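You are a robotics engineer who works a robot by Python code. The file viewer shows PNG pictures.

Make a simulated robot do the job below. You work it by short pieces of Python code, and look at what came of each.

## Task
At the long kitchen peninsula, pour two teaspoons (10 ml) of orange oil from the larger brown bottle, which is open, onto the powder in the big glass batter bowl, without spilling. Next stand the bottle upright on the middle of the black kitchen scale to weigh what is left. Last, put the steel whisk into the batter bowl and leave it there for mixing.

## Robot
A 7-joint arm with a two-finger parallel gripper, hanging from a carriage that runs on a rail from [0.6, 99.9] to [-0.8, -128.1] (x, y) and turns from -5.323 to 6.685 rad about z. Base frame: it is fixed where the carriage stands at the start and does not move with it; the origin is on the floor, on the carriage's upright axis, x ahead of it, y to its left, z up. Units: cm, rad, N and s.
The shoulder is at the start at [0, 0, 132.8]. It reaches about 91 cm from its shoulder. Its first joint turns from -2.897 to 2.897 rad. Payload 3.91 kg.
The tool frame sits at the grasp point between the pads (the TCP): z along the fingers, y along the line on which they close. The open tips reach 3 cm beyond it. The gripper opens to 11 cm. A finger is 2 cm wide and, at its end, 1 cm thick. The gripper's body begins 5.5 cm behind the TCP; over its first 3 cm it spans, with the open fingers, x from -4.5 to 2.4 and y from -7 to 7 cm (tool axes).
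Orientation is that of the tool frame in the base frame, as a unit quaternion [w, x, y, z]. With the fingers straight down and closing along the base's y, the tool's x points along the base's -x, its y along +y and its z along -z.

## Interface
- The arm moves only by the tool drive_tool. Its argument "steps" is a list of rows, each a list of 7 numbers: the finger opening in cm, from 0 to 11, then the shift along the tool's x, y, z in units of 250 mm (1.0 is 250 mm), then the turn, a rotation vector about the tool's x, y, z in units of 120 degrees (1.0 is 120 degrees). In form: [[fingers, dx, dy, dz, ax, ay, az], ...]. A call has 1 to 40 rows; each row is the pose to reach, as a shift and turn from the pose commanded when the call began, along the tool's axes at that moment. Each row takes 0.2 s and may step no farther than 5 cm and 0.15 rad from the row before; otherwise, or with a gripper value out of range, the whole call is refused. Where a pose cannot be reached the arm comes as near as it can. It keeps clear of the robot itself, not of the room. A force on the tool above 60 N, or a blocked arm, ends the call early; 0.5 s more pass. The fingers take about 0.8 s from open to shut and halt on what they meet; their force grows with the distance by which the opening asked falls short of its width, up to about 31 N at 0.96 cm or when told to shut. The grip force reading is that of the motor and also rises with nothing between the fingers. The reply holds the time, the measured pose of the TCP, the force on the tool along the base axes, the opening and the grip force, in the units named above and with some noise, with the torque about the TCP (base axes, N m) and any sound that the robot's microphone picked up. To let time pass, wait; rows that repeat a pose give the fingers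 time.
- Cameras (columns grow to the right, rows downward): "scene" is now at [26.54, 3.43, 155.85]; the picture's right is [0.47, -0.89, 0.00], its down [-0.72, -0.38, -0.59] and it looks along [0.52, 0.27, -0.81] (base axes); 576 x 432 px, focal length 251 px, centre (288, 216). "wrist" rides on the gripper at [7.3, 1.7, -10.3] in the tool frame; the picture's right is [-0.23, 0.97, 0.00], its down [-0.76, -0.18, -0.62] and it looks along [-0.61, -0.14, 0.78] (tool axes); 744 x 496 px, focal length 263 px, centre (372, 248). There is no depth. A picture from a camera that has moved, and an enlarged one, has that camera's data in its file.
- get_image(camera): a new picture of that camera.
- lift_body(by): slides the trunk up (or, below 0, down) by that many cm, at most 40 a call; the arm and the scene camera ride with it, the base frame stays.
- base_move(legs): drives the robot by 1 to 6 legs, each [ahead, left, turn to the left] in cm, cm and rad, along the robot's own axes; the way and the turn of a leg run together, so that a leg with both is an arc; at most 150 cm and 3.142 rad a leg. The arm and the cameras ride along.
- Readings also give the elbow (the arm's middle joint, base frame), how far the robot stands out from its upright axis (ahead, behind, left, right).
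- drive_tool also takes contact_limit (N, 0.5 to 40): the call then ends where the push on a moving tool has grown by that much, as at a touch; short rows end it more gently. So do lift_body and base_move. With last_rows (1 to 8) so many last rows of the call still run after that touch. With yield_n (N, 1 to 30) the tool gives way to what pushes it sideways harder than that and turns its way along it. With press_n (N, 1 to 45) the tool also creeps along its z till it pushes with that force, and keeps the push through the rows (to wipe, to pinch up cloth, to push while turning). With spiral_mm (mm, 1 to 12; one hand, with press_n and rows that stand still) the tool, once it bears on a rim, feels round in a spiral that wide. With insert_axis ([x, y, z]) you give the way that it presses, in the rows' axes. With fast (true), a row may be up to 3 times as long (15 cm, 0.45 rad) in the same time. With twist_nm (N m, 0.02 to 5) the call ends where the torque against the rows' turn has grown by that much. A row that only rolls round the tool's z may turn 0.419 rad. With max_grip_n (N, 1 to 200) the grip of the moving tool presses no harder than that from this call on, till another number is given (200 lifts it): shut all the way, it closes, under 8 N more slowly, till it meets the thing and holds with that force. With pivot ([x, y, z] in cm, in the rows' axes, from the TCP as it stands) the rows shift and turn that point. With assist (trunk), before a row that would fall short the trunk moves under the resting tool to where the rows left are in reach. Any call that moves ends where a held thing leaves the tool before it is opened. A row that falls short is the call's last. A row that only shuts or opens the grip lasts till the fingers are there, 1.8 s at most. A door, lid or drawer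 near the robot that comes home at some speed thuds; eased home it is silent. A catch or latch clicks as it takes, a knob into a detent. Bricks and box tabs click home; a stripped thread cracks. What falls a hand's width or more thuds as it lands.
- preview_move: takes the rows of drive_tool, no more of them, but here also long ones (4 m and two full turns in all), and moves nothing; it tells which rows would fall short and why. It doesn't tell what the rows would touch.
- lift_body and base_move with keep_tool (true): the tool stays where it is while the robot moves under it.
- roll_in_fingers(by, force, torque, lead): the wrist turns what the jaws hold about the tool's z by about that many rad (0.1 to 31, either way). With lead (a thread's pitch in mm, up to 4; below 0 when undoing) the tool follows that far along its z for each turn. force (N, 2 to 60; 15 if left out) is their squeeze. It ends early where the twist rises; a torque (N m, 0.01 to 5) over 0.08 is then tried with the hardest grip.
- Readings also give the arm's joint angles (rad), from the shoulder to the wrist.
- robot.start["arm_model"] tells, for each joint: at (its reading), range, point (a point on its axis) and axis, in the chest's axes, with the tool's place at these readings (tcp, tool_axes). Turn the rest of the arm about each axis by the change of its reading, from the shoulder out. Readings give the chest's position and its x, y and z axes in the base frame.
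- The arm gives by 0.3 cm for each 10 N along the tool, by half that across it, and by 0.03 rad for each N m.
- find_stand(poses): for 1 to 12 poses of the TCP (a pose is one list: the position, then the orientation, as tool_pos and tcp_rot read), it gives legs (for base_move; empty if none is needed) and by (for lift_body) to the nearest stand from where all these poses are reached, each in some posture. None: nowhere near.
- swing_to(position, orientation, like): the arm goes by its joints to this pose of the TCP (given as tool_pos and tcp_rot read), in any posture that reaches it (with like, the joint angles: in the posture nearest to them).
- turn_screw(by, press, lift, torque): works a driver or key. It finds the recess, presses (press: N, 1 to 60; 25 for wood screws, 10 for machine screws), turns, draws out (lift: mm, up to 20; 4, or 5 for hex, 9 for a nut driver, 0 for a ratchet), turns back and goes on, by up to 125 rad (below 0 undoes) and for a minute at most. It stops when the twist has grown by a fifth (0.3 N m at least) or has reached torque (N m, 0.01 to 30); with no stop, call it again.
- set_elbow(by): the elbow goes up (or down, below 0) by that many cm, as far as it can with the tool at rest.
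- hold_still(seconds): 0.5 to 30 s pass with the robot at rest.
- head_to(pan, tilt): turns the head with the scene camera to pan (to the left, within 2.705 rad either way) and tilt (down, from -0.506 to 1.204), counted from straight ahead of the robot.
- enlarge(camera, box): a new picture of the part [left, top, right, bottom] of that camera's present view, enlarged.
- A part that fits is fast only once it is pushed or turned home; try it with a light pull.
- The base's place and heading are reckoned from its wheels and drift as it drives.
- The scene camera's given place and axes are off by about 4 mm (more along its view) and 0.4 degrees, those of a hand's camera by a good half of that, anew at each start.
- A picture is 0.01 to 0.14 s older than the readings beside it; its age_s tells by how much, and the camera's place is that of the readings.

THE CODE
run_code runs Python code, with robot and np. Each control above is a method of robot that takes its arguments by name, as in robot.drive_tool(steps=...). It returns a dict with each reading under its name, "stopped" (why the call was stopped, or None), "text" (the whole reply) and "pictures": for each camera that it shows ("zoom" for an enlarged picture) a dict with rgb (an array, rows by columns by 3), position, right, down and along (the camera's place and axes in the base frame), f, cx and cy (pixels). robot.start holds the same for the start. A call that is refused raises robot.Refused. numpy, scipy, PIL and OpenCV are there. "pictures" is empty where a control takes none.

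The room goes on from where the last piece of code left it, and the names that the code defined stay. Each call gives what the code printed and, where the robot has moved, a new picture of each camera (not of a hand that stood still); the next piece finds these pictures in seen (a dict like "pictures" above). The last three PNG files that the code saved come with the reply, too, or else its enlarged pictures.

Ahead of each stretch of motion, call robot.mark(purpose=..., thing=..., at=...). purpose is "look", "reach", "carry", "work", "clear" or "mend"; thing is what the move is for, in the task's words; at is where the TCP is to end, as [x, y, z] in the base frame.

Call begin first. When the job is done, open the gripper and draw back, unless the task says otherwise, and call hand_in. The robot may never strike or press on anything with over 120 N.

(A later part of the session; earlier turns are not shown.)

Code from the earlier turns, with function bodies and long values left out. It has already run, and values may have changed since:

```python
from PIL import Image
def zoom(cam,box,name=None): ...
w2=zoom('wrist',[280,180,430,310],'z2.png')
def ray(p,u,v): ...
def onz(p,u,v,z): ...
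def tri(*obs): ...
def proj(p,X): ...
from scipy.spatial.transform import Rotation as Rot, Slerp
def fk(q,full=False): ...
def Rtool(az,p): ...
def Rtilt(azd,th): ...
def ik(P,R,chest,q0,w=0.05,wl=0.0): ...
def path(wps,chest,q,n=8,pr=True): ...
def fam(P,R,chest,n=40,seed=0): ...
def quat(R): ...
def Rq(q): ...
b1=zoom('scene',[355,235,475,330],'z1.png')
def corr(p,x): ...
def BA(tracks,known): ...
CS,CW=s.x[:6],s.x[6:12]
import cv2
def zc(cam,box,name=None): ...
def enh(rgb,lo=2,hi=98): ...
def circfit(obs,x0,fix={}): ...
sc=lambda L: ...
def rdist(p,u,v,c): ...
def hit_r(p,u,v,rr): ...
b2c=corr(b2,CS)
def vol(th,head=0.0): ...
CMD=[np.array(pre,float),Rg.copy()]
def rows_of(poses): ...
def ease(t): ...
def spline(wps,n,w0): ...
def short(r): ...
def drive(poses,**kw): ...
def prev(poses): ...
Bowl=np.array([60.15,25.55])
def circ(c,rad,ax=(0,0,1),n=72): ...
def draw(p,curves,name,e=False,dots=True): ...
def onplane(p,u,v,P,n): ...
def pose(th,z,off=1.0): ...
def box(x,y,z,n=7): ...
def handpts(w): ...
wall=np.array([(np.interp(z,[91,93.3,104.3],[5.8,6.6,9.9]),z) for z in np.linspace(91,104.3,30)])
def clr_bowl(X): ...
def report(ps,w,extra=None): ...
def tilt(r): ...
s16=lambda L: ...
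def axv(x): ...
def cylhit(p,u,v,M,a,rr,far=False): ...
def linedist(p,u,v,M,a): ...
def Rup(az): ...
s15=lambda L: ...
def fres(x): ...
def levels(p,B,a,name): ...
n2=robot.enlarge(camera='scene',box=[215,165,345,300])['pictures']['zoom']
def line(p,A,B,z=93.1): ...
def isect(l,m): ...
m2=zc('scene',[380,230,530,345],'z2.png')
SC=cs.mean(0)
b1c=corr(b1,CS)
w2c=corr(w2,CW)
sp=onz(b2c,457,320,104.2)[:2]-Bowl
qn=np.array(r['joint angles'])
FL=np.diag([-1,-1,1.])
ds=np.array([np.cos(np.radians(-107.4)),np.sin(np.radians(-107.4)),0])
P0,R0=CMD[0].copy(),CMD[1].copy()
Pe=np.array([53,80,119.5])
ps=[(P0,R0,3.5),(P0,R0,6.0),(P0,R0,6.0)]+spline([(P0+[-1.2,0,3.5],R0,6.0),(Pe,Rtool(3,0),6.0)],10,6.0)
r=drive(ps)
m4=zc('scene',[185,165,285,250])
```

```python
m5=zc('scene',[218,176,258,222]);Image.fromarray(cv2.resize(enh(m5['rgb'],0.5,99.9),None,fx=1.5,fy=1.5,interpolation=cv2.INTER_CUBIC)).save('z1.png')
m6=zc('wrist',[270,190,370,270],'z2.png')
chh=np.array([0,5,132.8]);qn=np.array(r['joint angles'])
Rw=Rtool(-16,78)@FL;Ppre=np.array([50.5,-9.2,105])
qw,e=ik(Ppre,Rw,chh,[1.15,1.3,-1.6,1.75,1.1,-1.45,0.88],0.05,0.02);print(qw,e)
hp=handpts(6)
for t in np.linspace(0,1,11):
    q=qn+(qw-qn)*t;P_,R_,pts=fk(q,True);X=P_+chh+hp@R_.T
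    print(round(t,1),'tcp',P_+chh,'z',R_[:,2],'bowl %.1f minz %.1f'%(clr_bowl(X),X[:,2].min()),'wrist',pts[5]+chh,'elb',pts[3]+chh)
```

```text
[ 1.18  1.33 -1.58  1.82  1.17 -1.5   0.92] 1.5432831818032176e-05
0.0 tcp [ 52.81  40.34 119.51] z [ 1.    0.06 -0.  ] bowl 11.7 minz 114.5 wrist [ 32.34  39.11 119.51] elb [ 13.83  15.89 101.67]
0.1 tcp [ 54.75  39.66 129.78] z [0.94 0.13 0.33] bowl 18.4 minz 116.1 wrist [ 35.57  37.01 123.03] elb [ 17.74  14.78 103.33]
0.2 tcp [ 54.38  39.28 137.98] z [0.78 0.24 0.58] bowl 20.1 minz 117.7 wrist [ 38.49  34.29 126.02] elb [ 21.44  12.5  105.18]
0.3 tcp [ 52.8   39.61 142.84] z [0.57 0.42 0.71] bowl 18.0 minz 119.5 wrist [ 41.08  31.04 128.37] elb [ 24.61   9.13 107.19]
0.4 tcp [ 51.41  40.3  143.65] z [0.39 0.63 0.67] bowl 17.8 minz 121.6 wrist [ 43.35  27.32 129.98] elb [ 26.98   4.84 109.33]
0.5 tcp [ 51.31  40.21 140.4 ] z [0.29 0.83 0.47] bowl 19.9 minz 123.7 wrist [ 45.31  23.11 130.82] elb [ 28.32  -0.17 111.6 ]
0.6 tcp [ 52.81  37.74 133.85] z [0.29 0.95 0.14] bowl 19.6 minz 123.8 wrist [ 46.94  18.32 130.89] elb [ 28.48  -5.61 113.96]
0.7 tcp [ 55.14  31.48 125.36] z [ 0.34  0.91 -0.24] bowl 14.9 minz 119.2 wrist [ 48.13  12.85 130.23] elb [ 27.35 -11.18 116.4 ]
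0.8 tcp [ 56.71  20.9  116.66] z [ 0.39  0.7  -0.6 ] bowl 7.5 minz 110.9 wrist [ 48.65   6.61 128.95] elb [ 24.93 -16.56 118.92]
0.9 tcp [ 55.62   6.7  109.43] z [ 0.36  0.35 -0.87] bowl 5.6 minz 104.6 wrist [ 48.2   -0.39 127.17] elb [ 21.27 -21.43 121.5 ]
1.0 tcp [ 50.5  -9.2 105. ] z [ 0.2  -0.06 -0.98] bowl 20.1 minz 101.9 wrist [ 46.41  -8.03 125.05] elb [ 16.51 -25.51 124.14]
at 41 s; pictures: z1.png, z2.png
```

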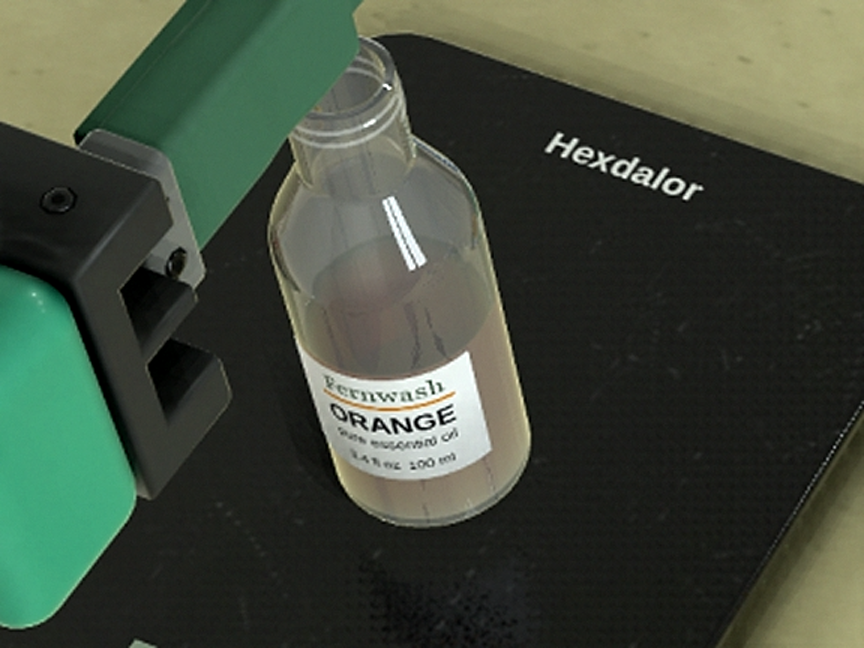

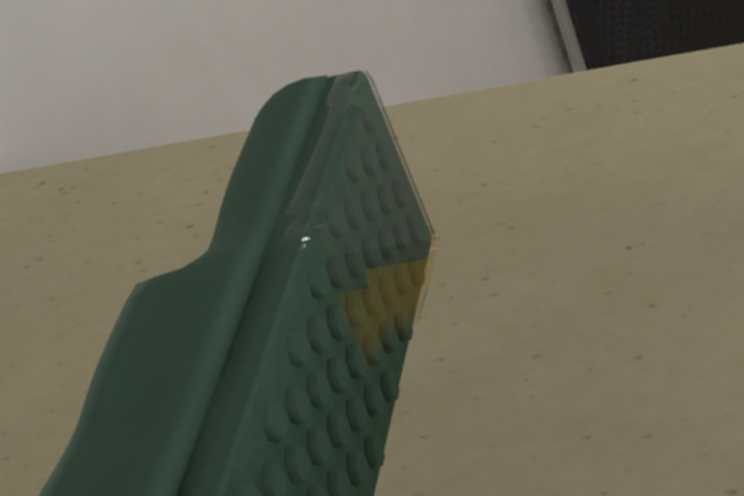

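```python
Ppre=np.array([50.2,-9.1,107.5])
robot.mark(purpose='reach',thing='steel whisk',at=[float(v) for v in Ppre])
rb=robot.base_move(legs=[[0,-40,0]]);short(rb);print(rb['robot x, y, heading'])
chh=np.array(rb['chest position'])
qw,e=ik(Ppre,Rw,chh,[1.15,1.3,-1.6,1.75,1.1,-1.45,0.88],0.05,0.02)
s_mid=zc('scene',[225,172,500,340])
r=robot.swing_to(position=[float(v) for v in Ppre],orientation=quat(Rw),like=[float(v) for v in qw]);short(r)
CMD[0],CMD[1]=Ppre.copy(),Rw.copy()
Image.fromarray(s_mid['rgb']).save('z1.png')
v1=zc('wrist',[270,110,490,300],'z2.png')
```

```text
{'stopped': None, 'clock': 43.6, 'tool_pos': [52.56, 39.85, 119.44], 'force': [0.6, -0.1, 0.3], 'torque': [-0.01, 0.01, -0.01], 'width': 5.96, 'grasp_force': 0.1, 'joint angles': [-0.616, 0.41, -0.243, 1.824, 2.176, 1.019, 0.784], 'elbow': [13.76, 15.44, 101.82], 'trunk travel left (down, up)': [-25.0, 33.0]}
[0.17, 4.46, 0.006]
{'stopped': None, 'clock': 48.2, 'tool_pos': [50.2, -9.18, 107.51], 'force': [0.3, -1.0, 0.2], 'torque': [0.01, 0.0, -0.02], 'width': 5.96, 'grasp_force': 0.0, 'joint angles': [1.178, 1.311, -1.506, 1.857, 1.168, -1.581, 0.927], 'elbow': [16.7, -26.1, 123.88], 'trunk travel left (down, up)': [-25.0, 33.0]}
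at 48 s; pictures: scene, wrist, z1.png, z2.png
```

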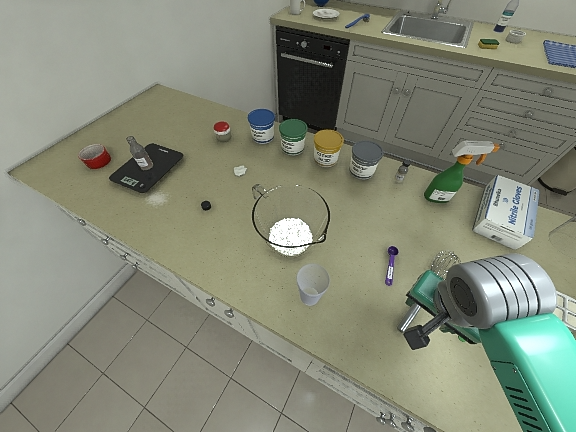

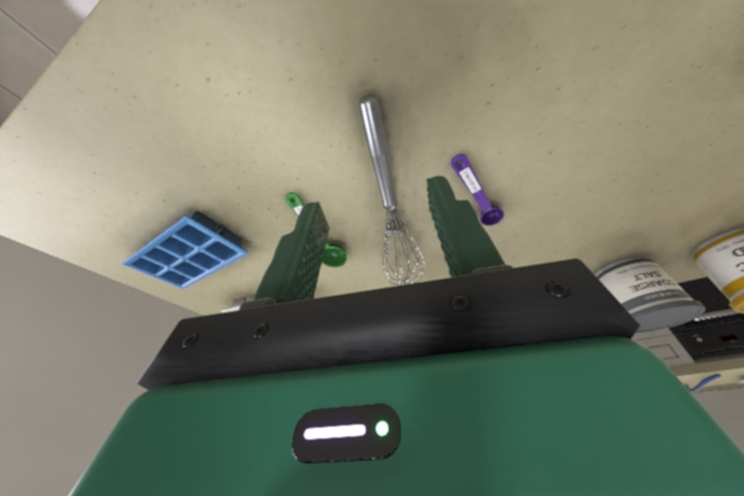

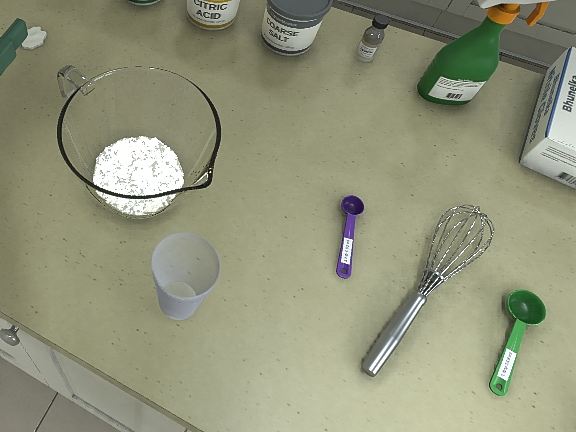

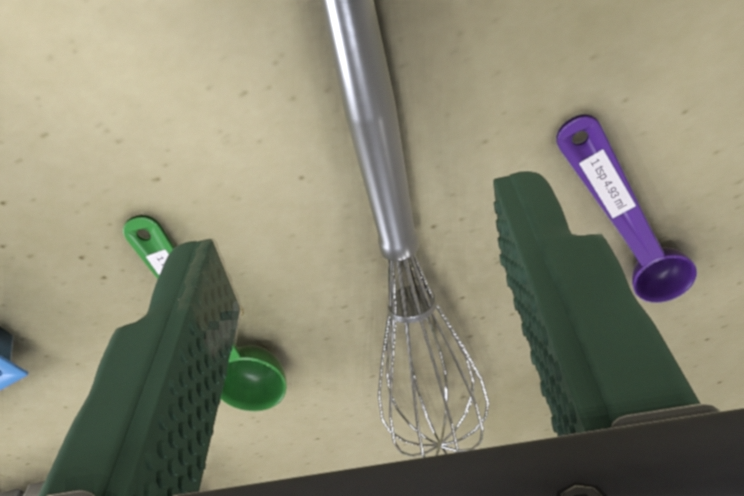

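```python
v2=zc('wrist',[320,80,450,230],'z1.png')
v3=zc('scene',[240,178,345,265],'z2.png')
print('ring',tri((v1,412,312),(s_mid,434,276)),'neck',tri((v1,398,252),(s_mid,420,295)),'tip',tri((v1,438,445),(s_mid,477,210)))
print('holes',tri((v1,580,137),(s_mid,345,271)),tri((v1,143,234),(s_mid,499,386)))
print(onz(s_mid,368,371,92),onz(corr(seen['wrist'],CW),369,100,92))
```

```text
ring (array([ 63.51, -12.85,  94.45]), [0.06, 0.06]) neck (array([ 61.22, -12.31,  92.88]), [0.06, 0.06]) tip (array([ 76.11, -16.75,  93.46]), [0.15, 0.15])
holes (array([60.58, -3.69, 91.63]), [0.04, 0.04]) (array([ 55.77, -22.67,  90.95]), [0.0, 0.0])
[50.02 -8.97 92.  ] [50.21 -8.93 92.  ]
at 48 s; pictures: z1.png, z2.png
```

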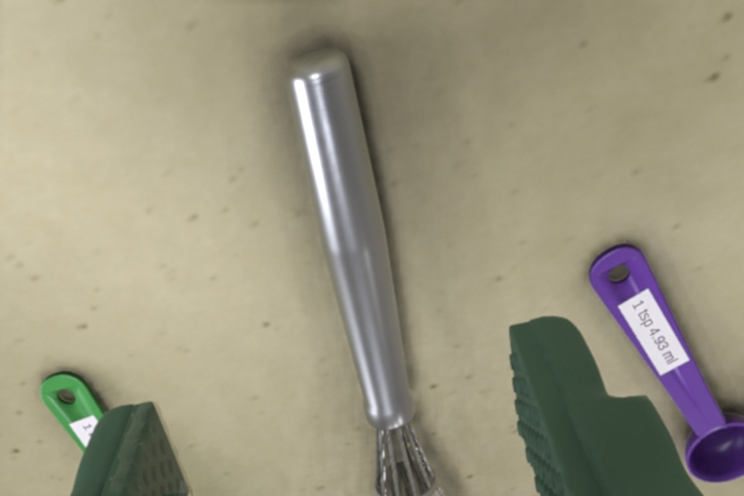

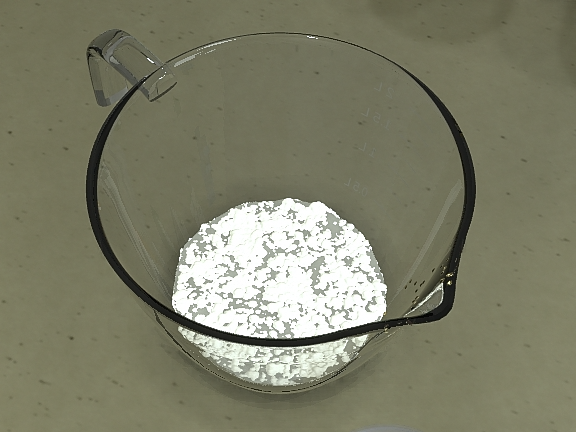

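```python
print('rim',circfit([(v3,[(87,195),(100,135),(180,58),(280,33),(380,52),(440,100),(470,160),(108,268),(160,315),(220,340),(280,346)])],[60,25,104.3,9.9],{'z':104.3}),'spout',onz(v3,447,316,104.3))
E=np.array([49.9,-8.9,92.0]);N=np.array([61.2,-12.3,93.0]);U=(N-E)/np.linalg.norm(N-E);azw=np.degrees(np.arctan2(U[1],U[0]));print(U,azw)
Rw=Rtool(azw,78)@FL
Cg=E+4.3*U;Gw=Cg-Rw[:,2]*((Cg[2]-94.35)/Rw[2,2]);print(Cg,Gw)
ps=spline([(Gw-5*Rw[:,2],Rw,5.0),(Gw,Rw,4.6)],10,6.0)
robot.mark(purpose='reach',thing='steel whisk',at=[float(v) for v in Gw])
r=drive(ps);short(r)
v4=zc('wrist',[250,80,520,300],'z1.png')
```

```text
rim (array([ 60.11,  25.5 , 104.3 ,   9.96]), np.float64(0.2177345994888782)) spout [ 56.5   14.74 104.3 ]
[ 0.95 -0.29  0.08] -16.745750538320085
[ 54.   -10.13  92.36] [ 53.6  -10.01  94.35]
{'stopped': None, 'clock': 50.9, 'tool_pos': [53.59, -9.94, 94.58], 'force': [-0.7, -0.1, -0.3], 'torque': [0.01, -0.01, -0.01], 'width': 4.65, 'grasp_force': 0.1, 'joint angles': [1.105, 1.157, -1.649, 1.595, 1.002, -1.367, 0.833], 'elbow': [18.05, -23.13, 118.07], 'trunk travel left (down, up)': [-25.0, 33.0]}
at 51 s; pictures: scene, wrist, z1.png
```

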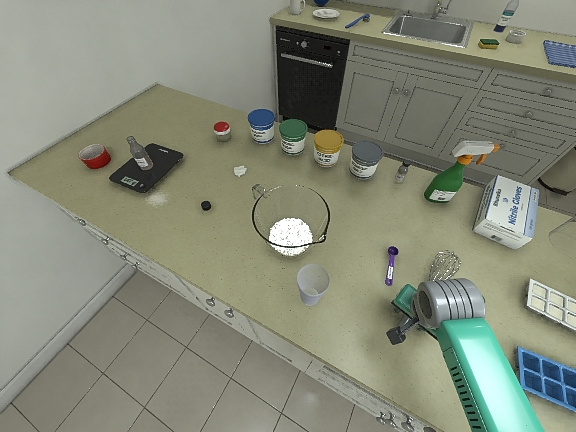

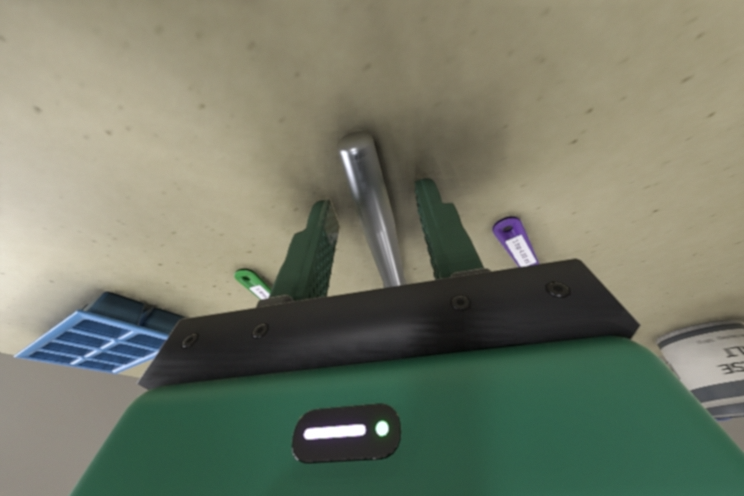

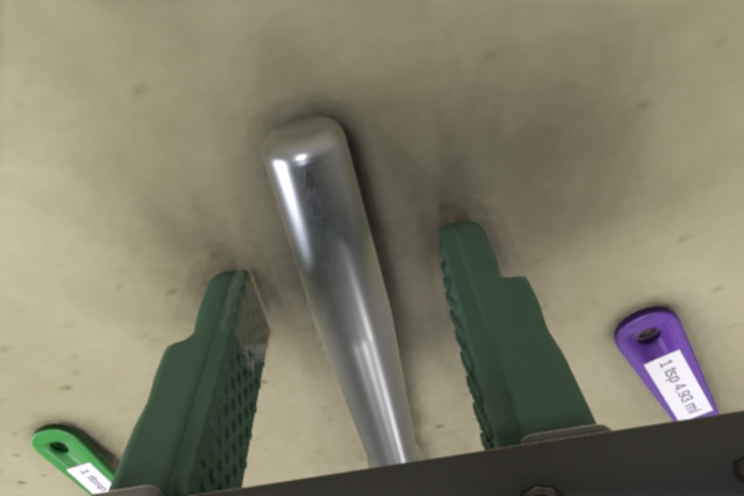

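```python
def mean_ft(n=12):
    o=[robot.get_image(camera='wrist') for _ in range(n)]
    return np.mean([x['force'] for x in o],0),np.mean([x['torque'] for x in o],0),np.std([x['torque'] for x in o],0)
Gw2=Gw-[0,0,0.2]
r=drive([(Gw2,Rw,3.2),(Gw2,Rw,0)]+[(Gw2,Rw,0)]*2,max_grip_n=200);short(r)
Pg,Rgm=np.array(r['tool_pos']),Rq(r['tcp_rot'])
v5=zc('wrist',[250,80,520,300],'z1.png')
ET=Rgm.T@(E-Pg);ET[1]=0;UT=Rgm.T@U;UT[1]=0;UT/=np.linalg.norm(UT);print(ET,UT)
if 1.5<r['width']<2.4:
    robot.mark(purpose='carry',thing='steel whisk into the batter bowl',at=[56.5,14.0,108.5])
    r=drive(spline([(Gw2+[0,0,6],Rw,0)],6,0));short(r)
    v6=zc('wrist',[250,80,520,300],'z2.png')
    v7=zc('scene',[380,225,500,350],'z3.png')
```

```text
{'stopped': None, 'clock': 52.0, 'tool_pos': [53.56, -9.89, 94.45], 'force': [-0.7, 0.4, 1.4], 'torque': [-0.02, -0.01, 0.04], 'width': 1.64, 'grasp_force': 30.9, 'joint angles': [1.105, 1.155, -1.649, 1.593, 1.0, -1.365, 0.833], 'elbow': [18.18, -22.68, 118.28], 'trunk travel left (down, up)': [-25.0, 33.0]}
[4.22 0.   1.61] [-0.99  0.    0.12]
{'stopped': None, 'clock': 53.7, 'tool_pos': [53.61, -9.92, 100.18], 'force': [-0.8, -0.2, -0.3], 'torque': [0.01, 0.07, -0.02], 'width': 1.64, 'grasp_force': 31.1, 'joint angles': [1.11, 1.227, -1.578, 1.662, 1.075, -1.456, 0.848], 'elbow': [18.62, -23.83, 120.66], 'trunk travel left (down, up)': [-25.0, 33.0]}
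at 54 s; pictures: scene, wrist, z1.png, z2.png, z3.png
```

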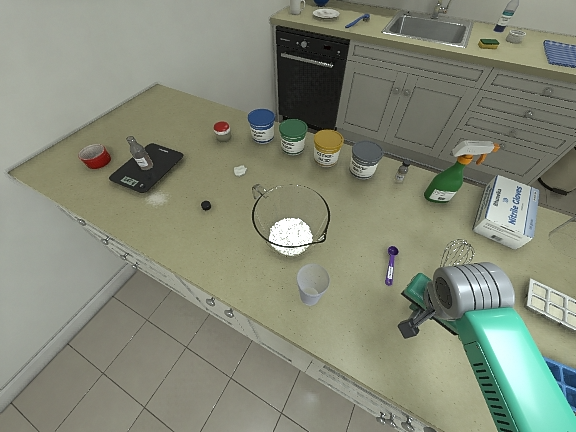

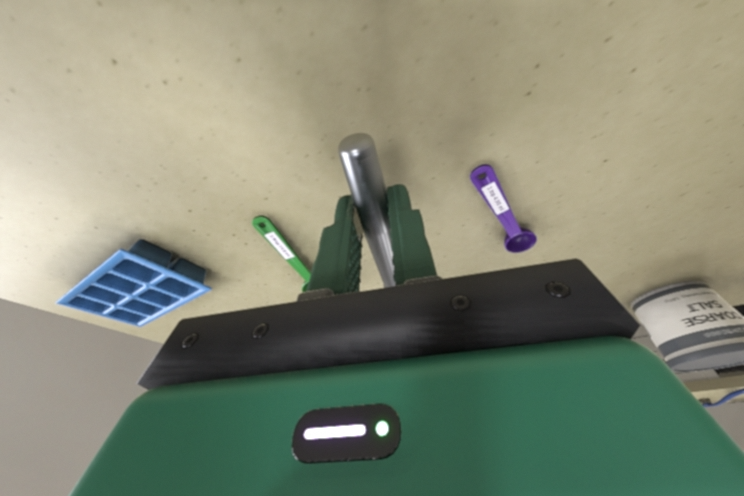

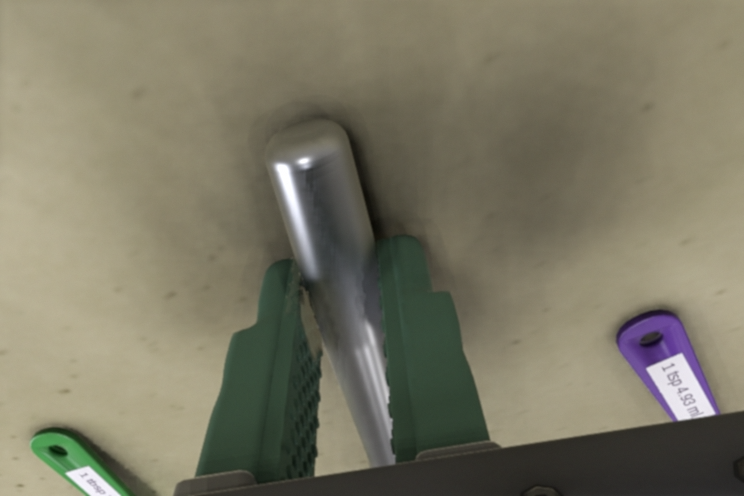

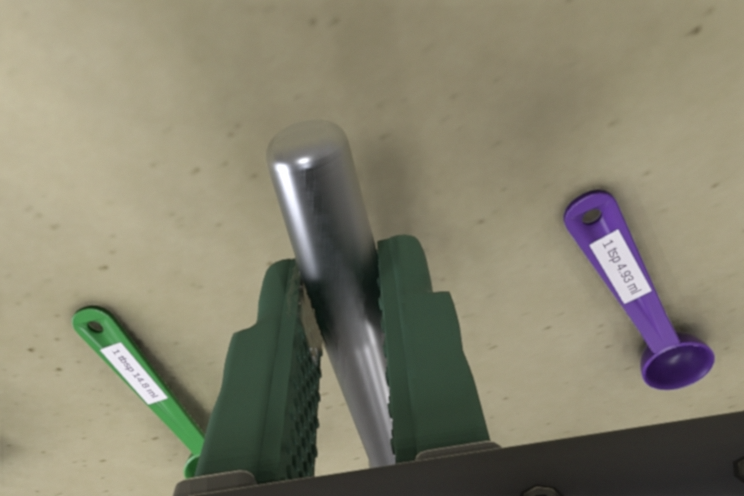

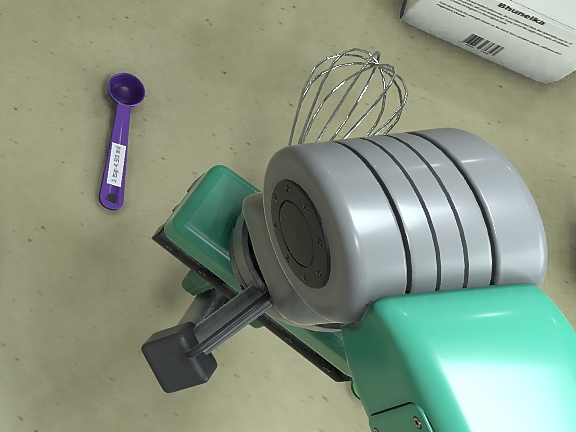

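```python
P,R=np.array(r['tool_pos']),Rq(r['tcp_rot'])
LW=27.0;tipT=ET+LW*UT;print('tip px',proj(v7,P+R@tipT),'seen about (374,58)')
cT=ET+(LW-3.5)*UT
prof=([0,0.4,1,2,3.5,5,8,12,15,15.3,21,27],[0.1,1.2,1.9,2.65,3.05,3.0,2.35,1.1,0.6,0.85,1.0,0.9])
whT=np.vstack([circ(tipT-s*UT,np.interp(s,*prof),UT,16) for s in np.r_[0,0.4,np.arange(1,27.1,1)]])
Bowl=np.array([60.12,25.52]);AZW=np.degrees(np.arctan2(25.52-14.74,60.12-56.5));DW=np.array([np.cos(np.radians(AZW)),np.sin(np.radians(AZW)),0]);print(AZW)
off=np.degrees(np.arctan2(UT[2],-UT[0]))
def wpose(Bc,az,el,w=0):
    R=Rtool(az,90+el-off)@FL;return (np.array(Bc,float)-R@cT,R,w)
def bc(rho,z): return np.r_[Bowl,z]+rho*DW
ELF=38.5;fin=wpose(bc(3.3,94.7),AZW,ELF);uf=fin[1]@UT;print('axis',uf,np.degrees(np.arcsin(uf[2])),'final tcp',fin[0])
pf=(fin[0]-3.5*uf+[0,0,0.3],fin[1],0)
wps=[wpose([73,-8,107],0,3),wpose([68,13.5,111.5],42,21),wpose([60.9,24.5,107.5],68,35),wpose(bc(0.5,101.5),AZW,ELF),pf]
ps=spline(wps,34,0)
# bowl as a point cloud, with its spout
ang=np.radians(np.arange(-180,180,3));cl=[]
for rr,z in wall:
    ex=1.4*np.clip((z-100)/4.3,0,1)*np.exp(-(ang/0.22)**2)
    A_=ang+np.radians(AZW+180);cl.append(np.c_[Bowl[0]+(rr-0.3+ex)*np.cos(A_),Bowl[1]+(rr-0.3+ex)*np.sin(A_),np.full(len(ang),z)])
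from scipy.spatial import cKDTree
KT=cKDTree(np.vstack(cl));hp=handpts(1.7)
for P_,R_,_ in ps[::2]+[ps[-1],fin]:
    X=P_+whT@R_.T;Xh=P_+hp@R_.T;print(P_,'whisk %.1f minz %.1f maxx %.0f hand %.1f'%(KT.query(X)[0].min(),X[:,2].min(),X[:,0].max(),KT.query(Xh)[0].min()))
rw=np.array(rows_of(ps));print(np.linalg.norm(np.diff(rw[:,1:4],axis=0),axis=1).max()*25,max(Rot.from_matrix(ps[i][1].T@ps[i+1][1]).magnitude() for i in range(len(ps)-1)))
path([(str(i),w[0],w[1]) for i,w in enumerate(wps+[fin])],chh,np.array(r['joint angles']),n=4)
prev(ps+[fin])
```

```text
tip px [375.25  58.76] seen about (374,58)
71.43758580446536
axis [ 0.25  0.74 -0.62] -38.49999999999999 final tcp [ 56.73  15.42 108.51]
[ 53.6  -10.   100.29] whisk 24.8 minz 96.8 maxx 76 hand 17.3
[ 53.6   -9.91 101.32] whisk 24.6 minz 97.6 maxx 76 hand 17.6
[ 53.6   -9.68 103.24] whisk 24.2 minz 99.0 maxx 76 hand 18.2
[ 53.61  -9.23 105.77] whisk 23.6 minz 101.0 maxx 76 hand 18.8
[ 53.61  -8.52 108.58] whisk 22.8 minz 103.0 maxx 77 hand 19.4
[ 53.65  -7.53 111.27] whisk 21.8 minz 104.8 maxx 76 hand 19.9
[ 53.87  -5.96 114.21] whisk 18.5 minz 106.6 maxx 76 hand 19.5
[ 54.26  -3.83 117.1 ] whisk 14.6 minz 108.3 maxx 75 hand 18.9
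[ 54.68  -1.31 119.38] whisk 10.5 minz 109.2 maxx 74 hand 18.4
[ 54.99   1.35 120.45] whisk 6.4 minz 108.8 maxx 72 hand 17.6
[ 55.13   4.28 120.47] whisk 3.0 minz 107.3 maxx 69 hand 16.2
[ 55.21   7.5  120.46] whisk 3.4 minz 106.0 maxx 66 hand 15.0
[ 55.31  10.11 120.44] whisk 5.1 minz 104.9 maxx 64 hand 14.1
[ 55.57  11.87 119.11] whisk 5.3 minz 102.7 maxx 63 hand 12.4
[ 55.83  12.76 115.5 ] whisk 4.0 minz 98.7 maxx 63 hand 8.8
[ 55.85  12.81 112.83] whisk 2.2 minz 96.0 maxx 63 hand 6.3
[ 55.86  12.82 111.21] whisk 0.9 minz 94.4 maxx 63 hand 5.0
[ 55.86  12.82 110.99] whisk 0.8 minz 94.2 maxx 63 hand 4.8
[ 56.73  15.42 108.51] whisk 0.1 minz 91.7 maxx 64 hand 1.2
1.9879366090905817 0.10136021971739347
0 [ 1.03  1.42 -1.48  1.63  1.39 -1.61  0.58] err 0.00 elbow [ 21.5  -23.88 127.82] wrist [ 52.17  -8.01 130.59]
1 [ 0.66  1.69 -1.52  1.36  1.67 -1.89 -0.03] err 0.00 elbow [ 30.22 -14.37 137.28] wrist [ 58.69   5.12 140.37]
2 [ 0.36  1.79 -1.72  1.25  1.67 -1.96 -0.34] err 0.00 elbow [ 34.02  -4.29 139.99] wrist [ 58.97  19.71 138.54]
3 [ 0.26  1.76 -1.85  1.2   1.66 -1.9  -0.37] err 0.00 elbow [ 34.98  -1.22 138.24] wrist [ 59.24  22.9  132.8 ]
4 [ 0.24  1.71 -1.91  1.19  1.64 -1.83 -0.36] err 0.00 elbow [ 35.3   -0.78 136.36] wrist [ 59.26  22.96 128.48]
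5 [ 0.15  1.66 -1.94  1.07  1.63 -1.81 -0.38] err 0.00 elbow [ 35.76   2.43 134.46] wrist [ 60.13  25.55 126.  ]
every row is in reach
at 54 s; pictures: scene, wrist
```

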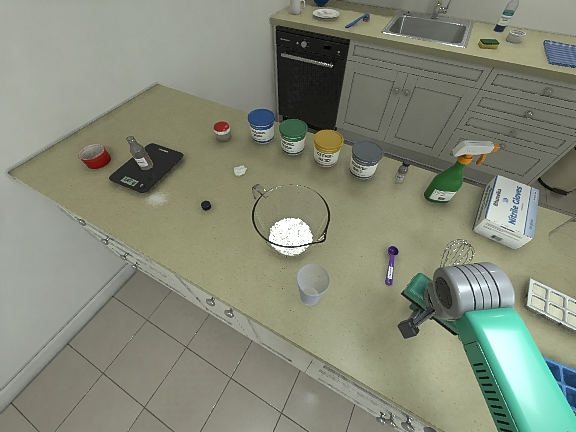

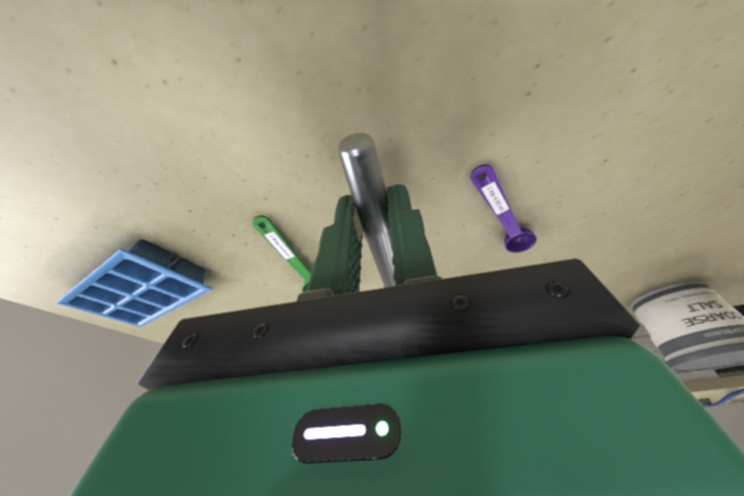

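```python
ps=spline(wps,28,0)
robot.mark(purpose='carry',thing='steel whisk into the batter bowl',at=[float(v) for v in fin[0]])
r=drive(ps);short(r)
P,R=np.array(r['tool_pos']),Rq(r['tcp_rot']);print(P+R@cT)
v8=zc('scene',[235,170,365,290]);draw(v8,[(np.array([P+R@tipT,P+R@cT,P+R@ET]),(255,0,0))],'z1.png')
v9=zc('wrist',[250,80,520,300],'z2.png')
```

```text
{'stopped': None, 'clock': 59.5, 'tool_pos': [55.89, 12.93, 111.08], 'force': [-0.4, 0.3, -1.1], 'torque': [0.01, 0.03, 0.03], 'width': 1.64, 'grasp_force': 30.6, 'joint angles': [0.239, 1.723, -1.937, 1.189, 1.663, -1.808, -0.358], 'elbow': [34.86, -0.73, 136.93], 'trunk travel left (down, up)': [-25.0, 33.0]}
[60.36 26.18 97.3 ]
at 60 s; pictures: scene, wrist, z1.png, z2.png
```

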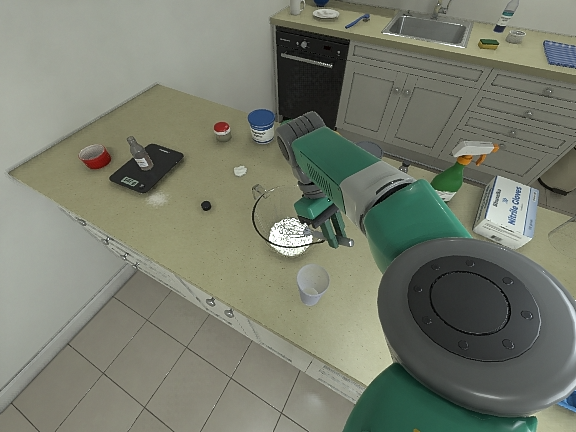

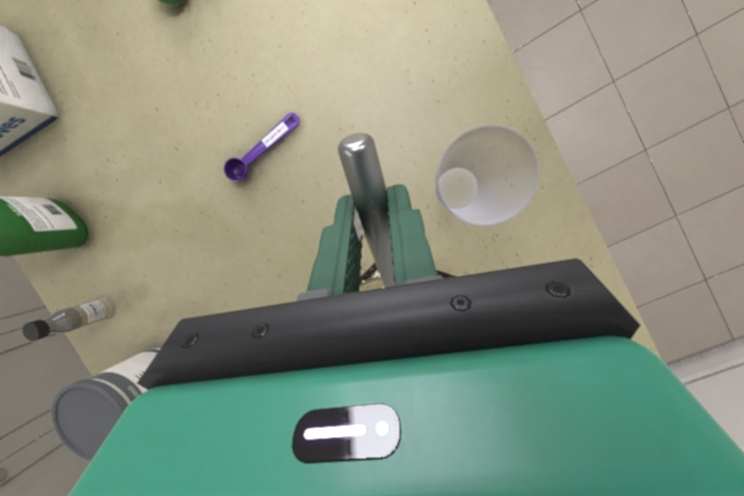

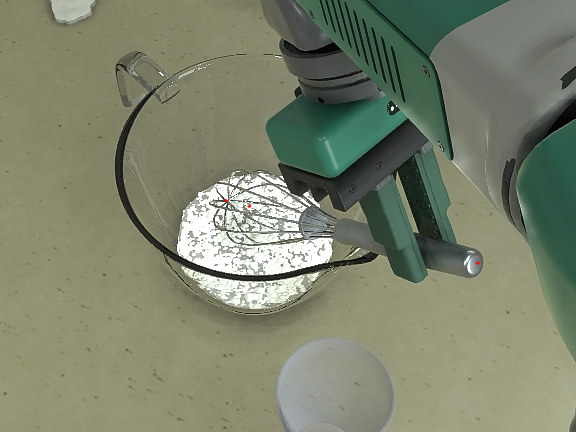

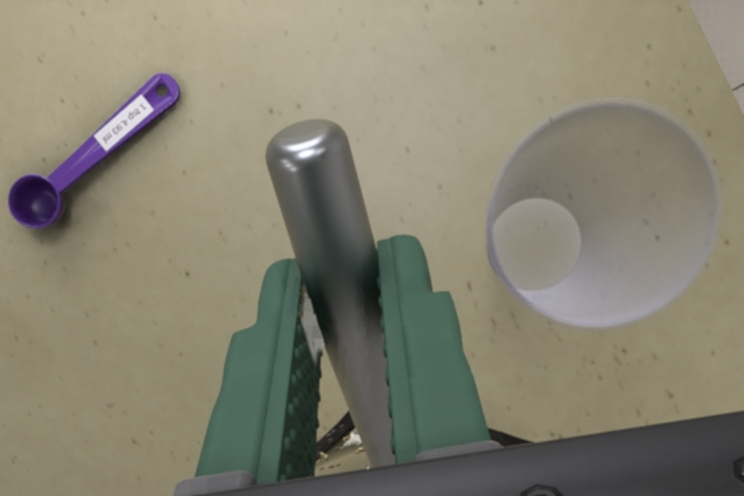

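```python
P0=CMD[0].copy();Pend=fin[0]+0.3*uf
ps=[(P0+(Pend-P0)*t,fin[1],0) for t in np.r_[0.12,0.24,0.35,np.linspace(0.43,1,10)]]
r=drive(ps,contact_limit=1.8);short(r)
P,R=np.array(r['tool_pos']),Rq(r['tcp_rot']);print(P+R@cT,fin[0])
v8=zc('scene',[255,190,355,270]);draw(v8,[(np.array([P+R@tipT,P+R@cT,P+R@ET]),(255,0,0))],'z1.png')
v9=zc('wrist',[250,80,520,300],'z2.png')
```

```text
clock: 62.1
tool_pos: [56.55, 14.99, 108.98]
tcp_rot: [-0.218, -0.562, 0.782, -0.158]
force: [0.9, -0.7, -0.3]
torque: [0.03, -0.04, -0.05]
width: 1.64
grasp_force: 30.8
joint angles: [0.171, 1.686, -1.962, 1.1, 1.662, -1.789, -0.372]
elbow: [35.6, 1.64, 135.29]
joints allow a turn about the tool's z of: [3.316, -2.618]
trunk travel left (down, up): [-25.0, 33.0]
robot x, y, heading: [0.17, 4.42, 0.006]
stands out: [65.9, 9.4, 27.0, 10.9]
chest position: [0.14, 4.38, 132.74]
chest axes: [[1.0, 0.0047, 0.0], [-0.0047, 1.0, 0.0], [0.0, 0.0, 1.0]]
head pan, tilt: [0.483, 0.944]
stopped in row 11: the force on the tool changed by as much as was asked; the commanded pose now lies on the row's line, as far along as the tool got
{'stopped': "stopped in row 11: the force on the tool changed by as much as was asked; the commanded pose now lies on the row's line, as far along as the tool got", 'clock': 62.1, 'tool_pos': [56.55, 14.99, 108.98], 'force': [0.9, -0.7, -0.3], 'torque': [0.03, -0.04, -0.05], 'width': 1.64, 'grasp_force': 30.8, 'joint angles': [0.171, 1.686, -1.962, 1.1, 1.662, -1.789, -0.372], 'elbow': [35.6, 1.64, 135.29], 'trunk travel left (down, up)': [-25.0, 33.0]}
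[61.03 28.25 95.21] [ 56.73  15.42 108.51]
at 63 s; pictures: scene, wrist, z1.png, z2.png
```

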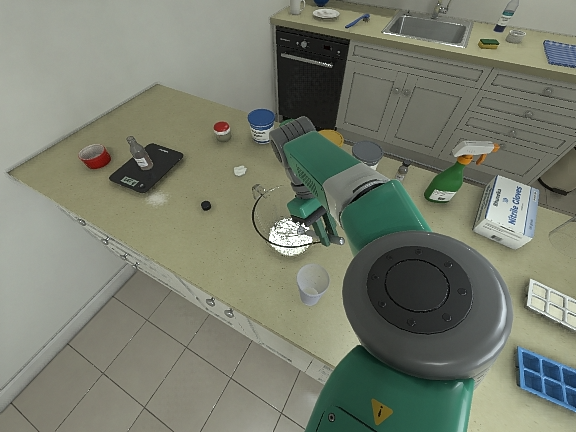

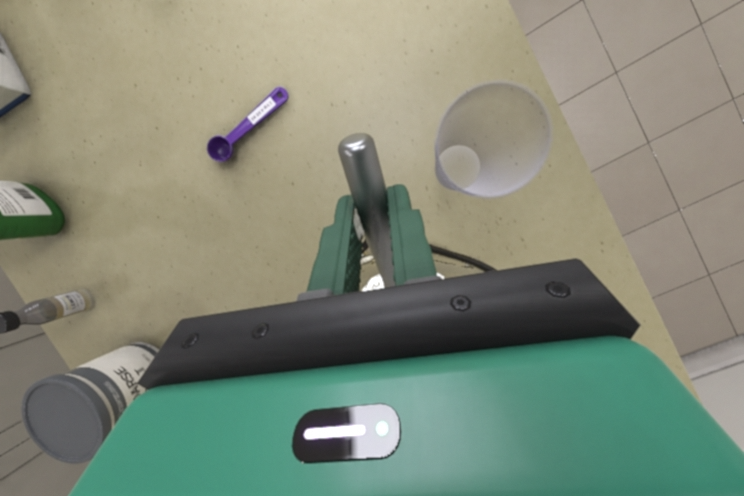

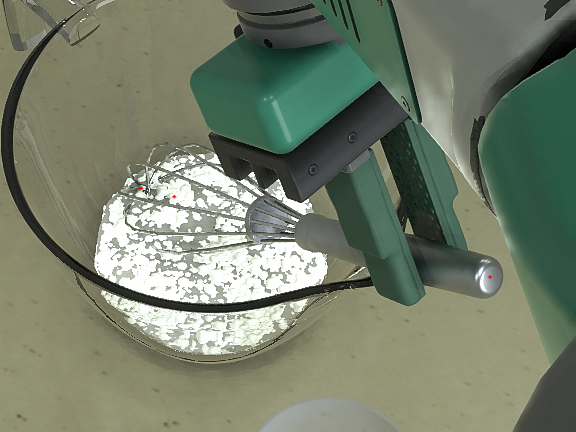

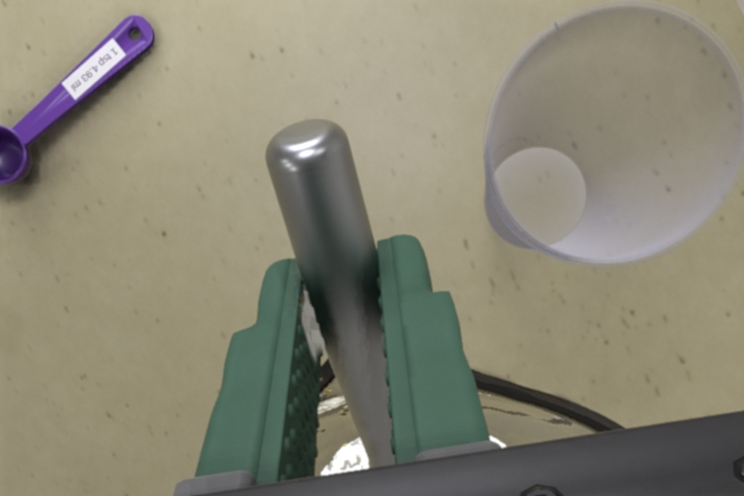

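```python
Bc=CMD[0]+CMD[1]@cT
Rl=Rot.from_rotvec(np.radians(-0.8)*np.array([-DW[1],DW[0],0])).as_matrix()@CMD[1];Pl=Bc-Rl@cT;print(Pl-CMD[0])
Pe=Pl+np.array([-1.0,0.5,16]);Re=Rtool(60,103)@FL
old=[CMD[0].copy(),CMD[1].copy()];CMD[0],CMD[1]=Pl,Rl
out=spline([(Pl-4.5*Rl[:,2],Rl,4.6),(Pe,Re,6.0)],12,4.2)
CMD[0],CMD[1]=old
ps=[(Pl,Rl,0),(Pl,Rl,2.6),(Pl,Rl,4.2),(Pl,Rl,4.2)]+out
robot.mark(purpose='clear',thing='steel whisk in the batter bowl',at=[float(v) for v in Pe])
r=drive(ps);short(r)
v8=zc('scene',[240,175,360,285],'z1.png')
v9=zc('wrist',[220,100,560,330],'z2.png')
v10=zc('scene',[100,125,200,205],'z3.png')
```

```text
[-0.06 -0.18 -0.2 ]
{'stopped': None, 'clock': 66.5, 'tool_pos': [55.62, 15.14, 124.92], 'force': [0.0, -0.2, -0.4], 'torque': [0.0, 0.03, 0.0], 'width': 5.87, 'grasp_force': 0.1, 'joint angles': [0.382, 1.895, -1.676, 1.262, 1.869, -1.796, -0.185], 'elbow': [32.76, -4.7, 143.6], 'trunk travel left (down, up)': [-25.0, 33.0]}
at 67 s; pictures: scene, wrist, z1.png, z2.png, z3.png
```

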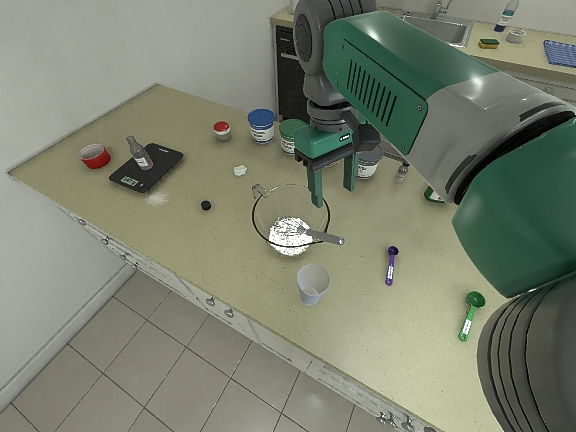

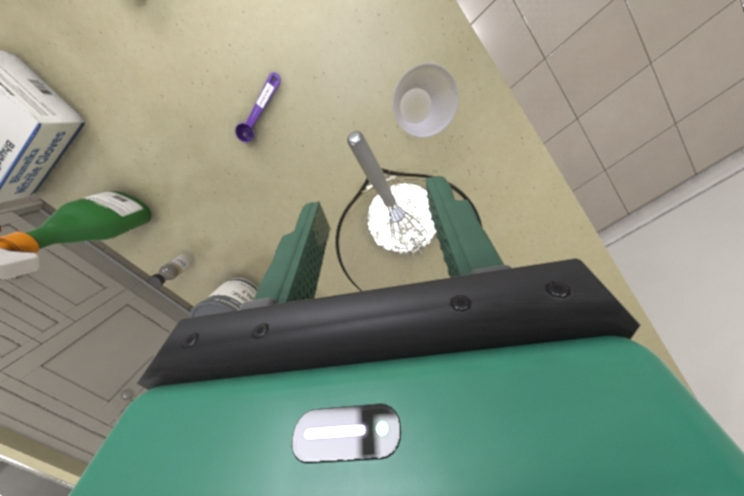

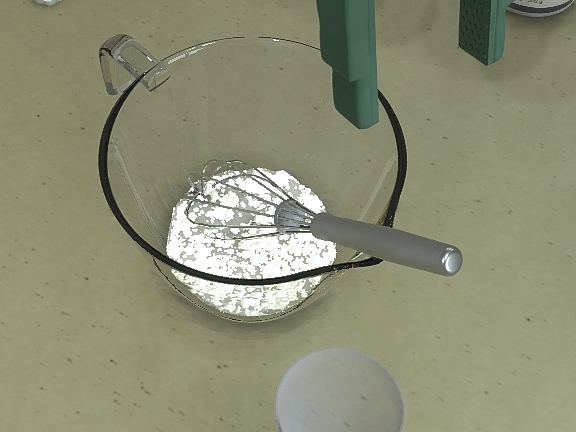

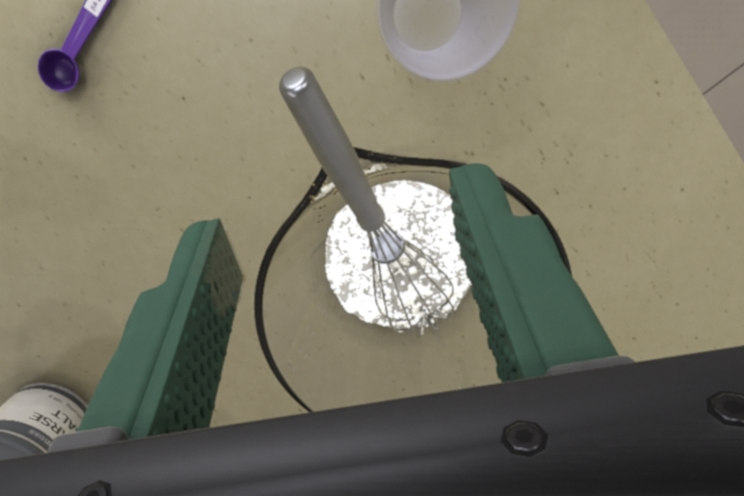

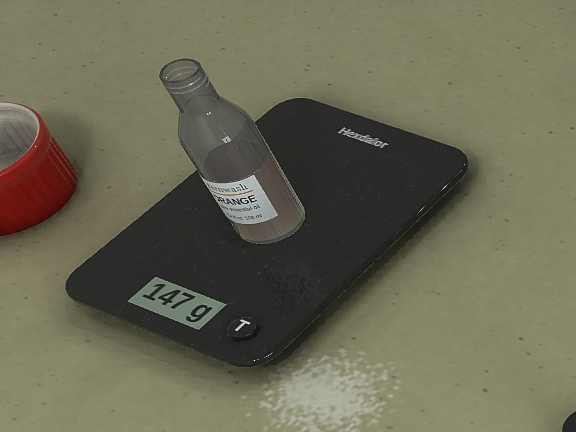

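```python
robot.hold_still(seconds=3)
v11=zc('scene',[240,175,360,285],'z1.png')
print('change',np.percentile(np.abs(cv2.GaussianBlur(v11['rgb'].astype(float),(0,0),1.5)-cv2.GaussianBlur(v8['rgb'].astype(float),(0,0),1.5)),[99,99.9]))
v12=zc('scene',[140,170,270,280],'z2.png')
v13=zc('wrist',[300,50,480,240],'z3.png')
```

```text
change [ 8.13 17.37]
at 70 s; pictures: scene, wrist, z1.png, z2.png, z3.png
```

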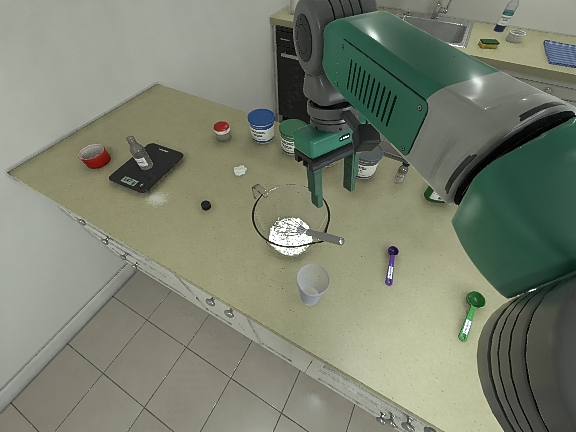

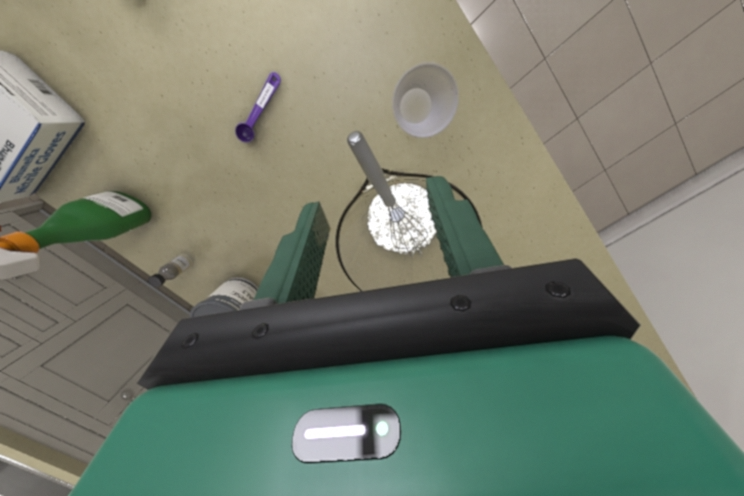

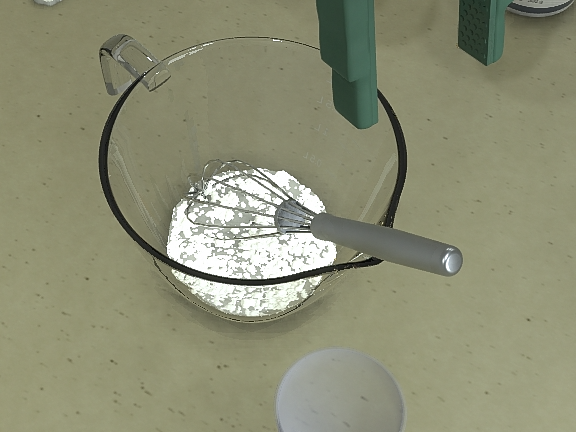

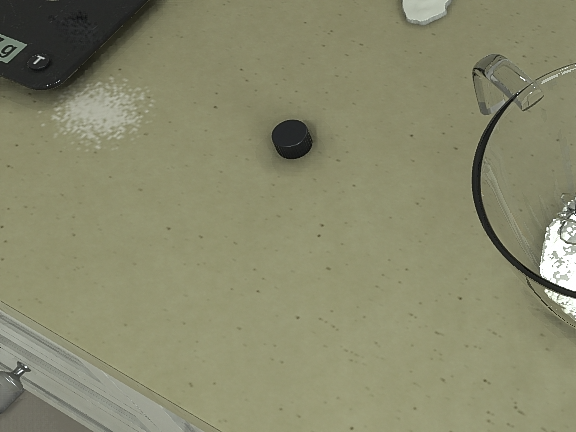

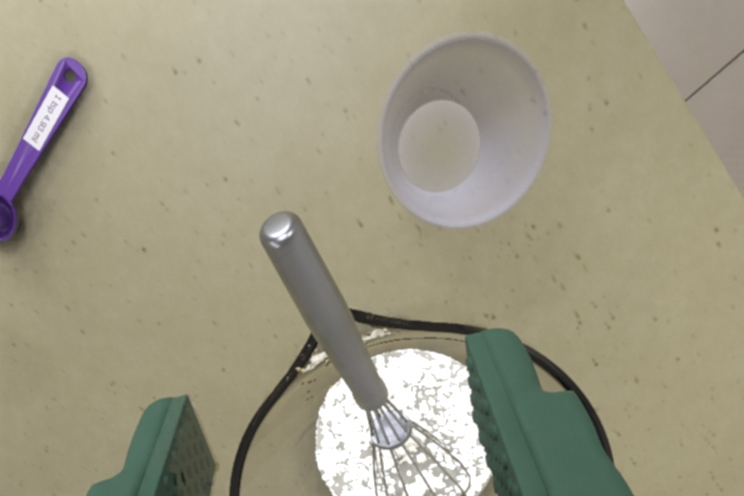

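Request:
hand_in()

```text
Handed in.
```

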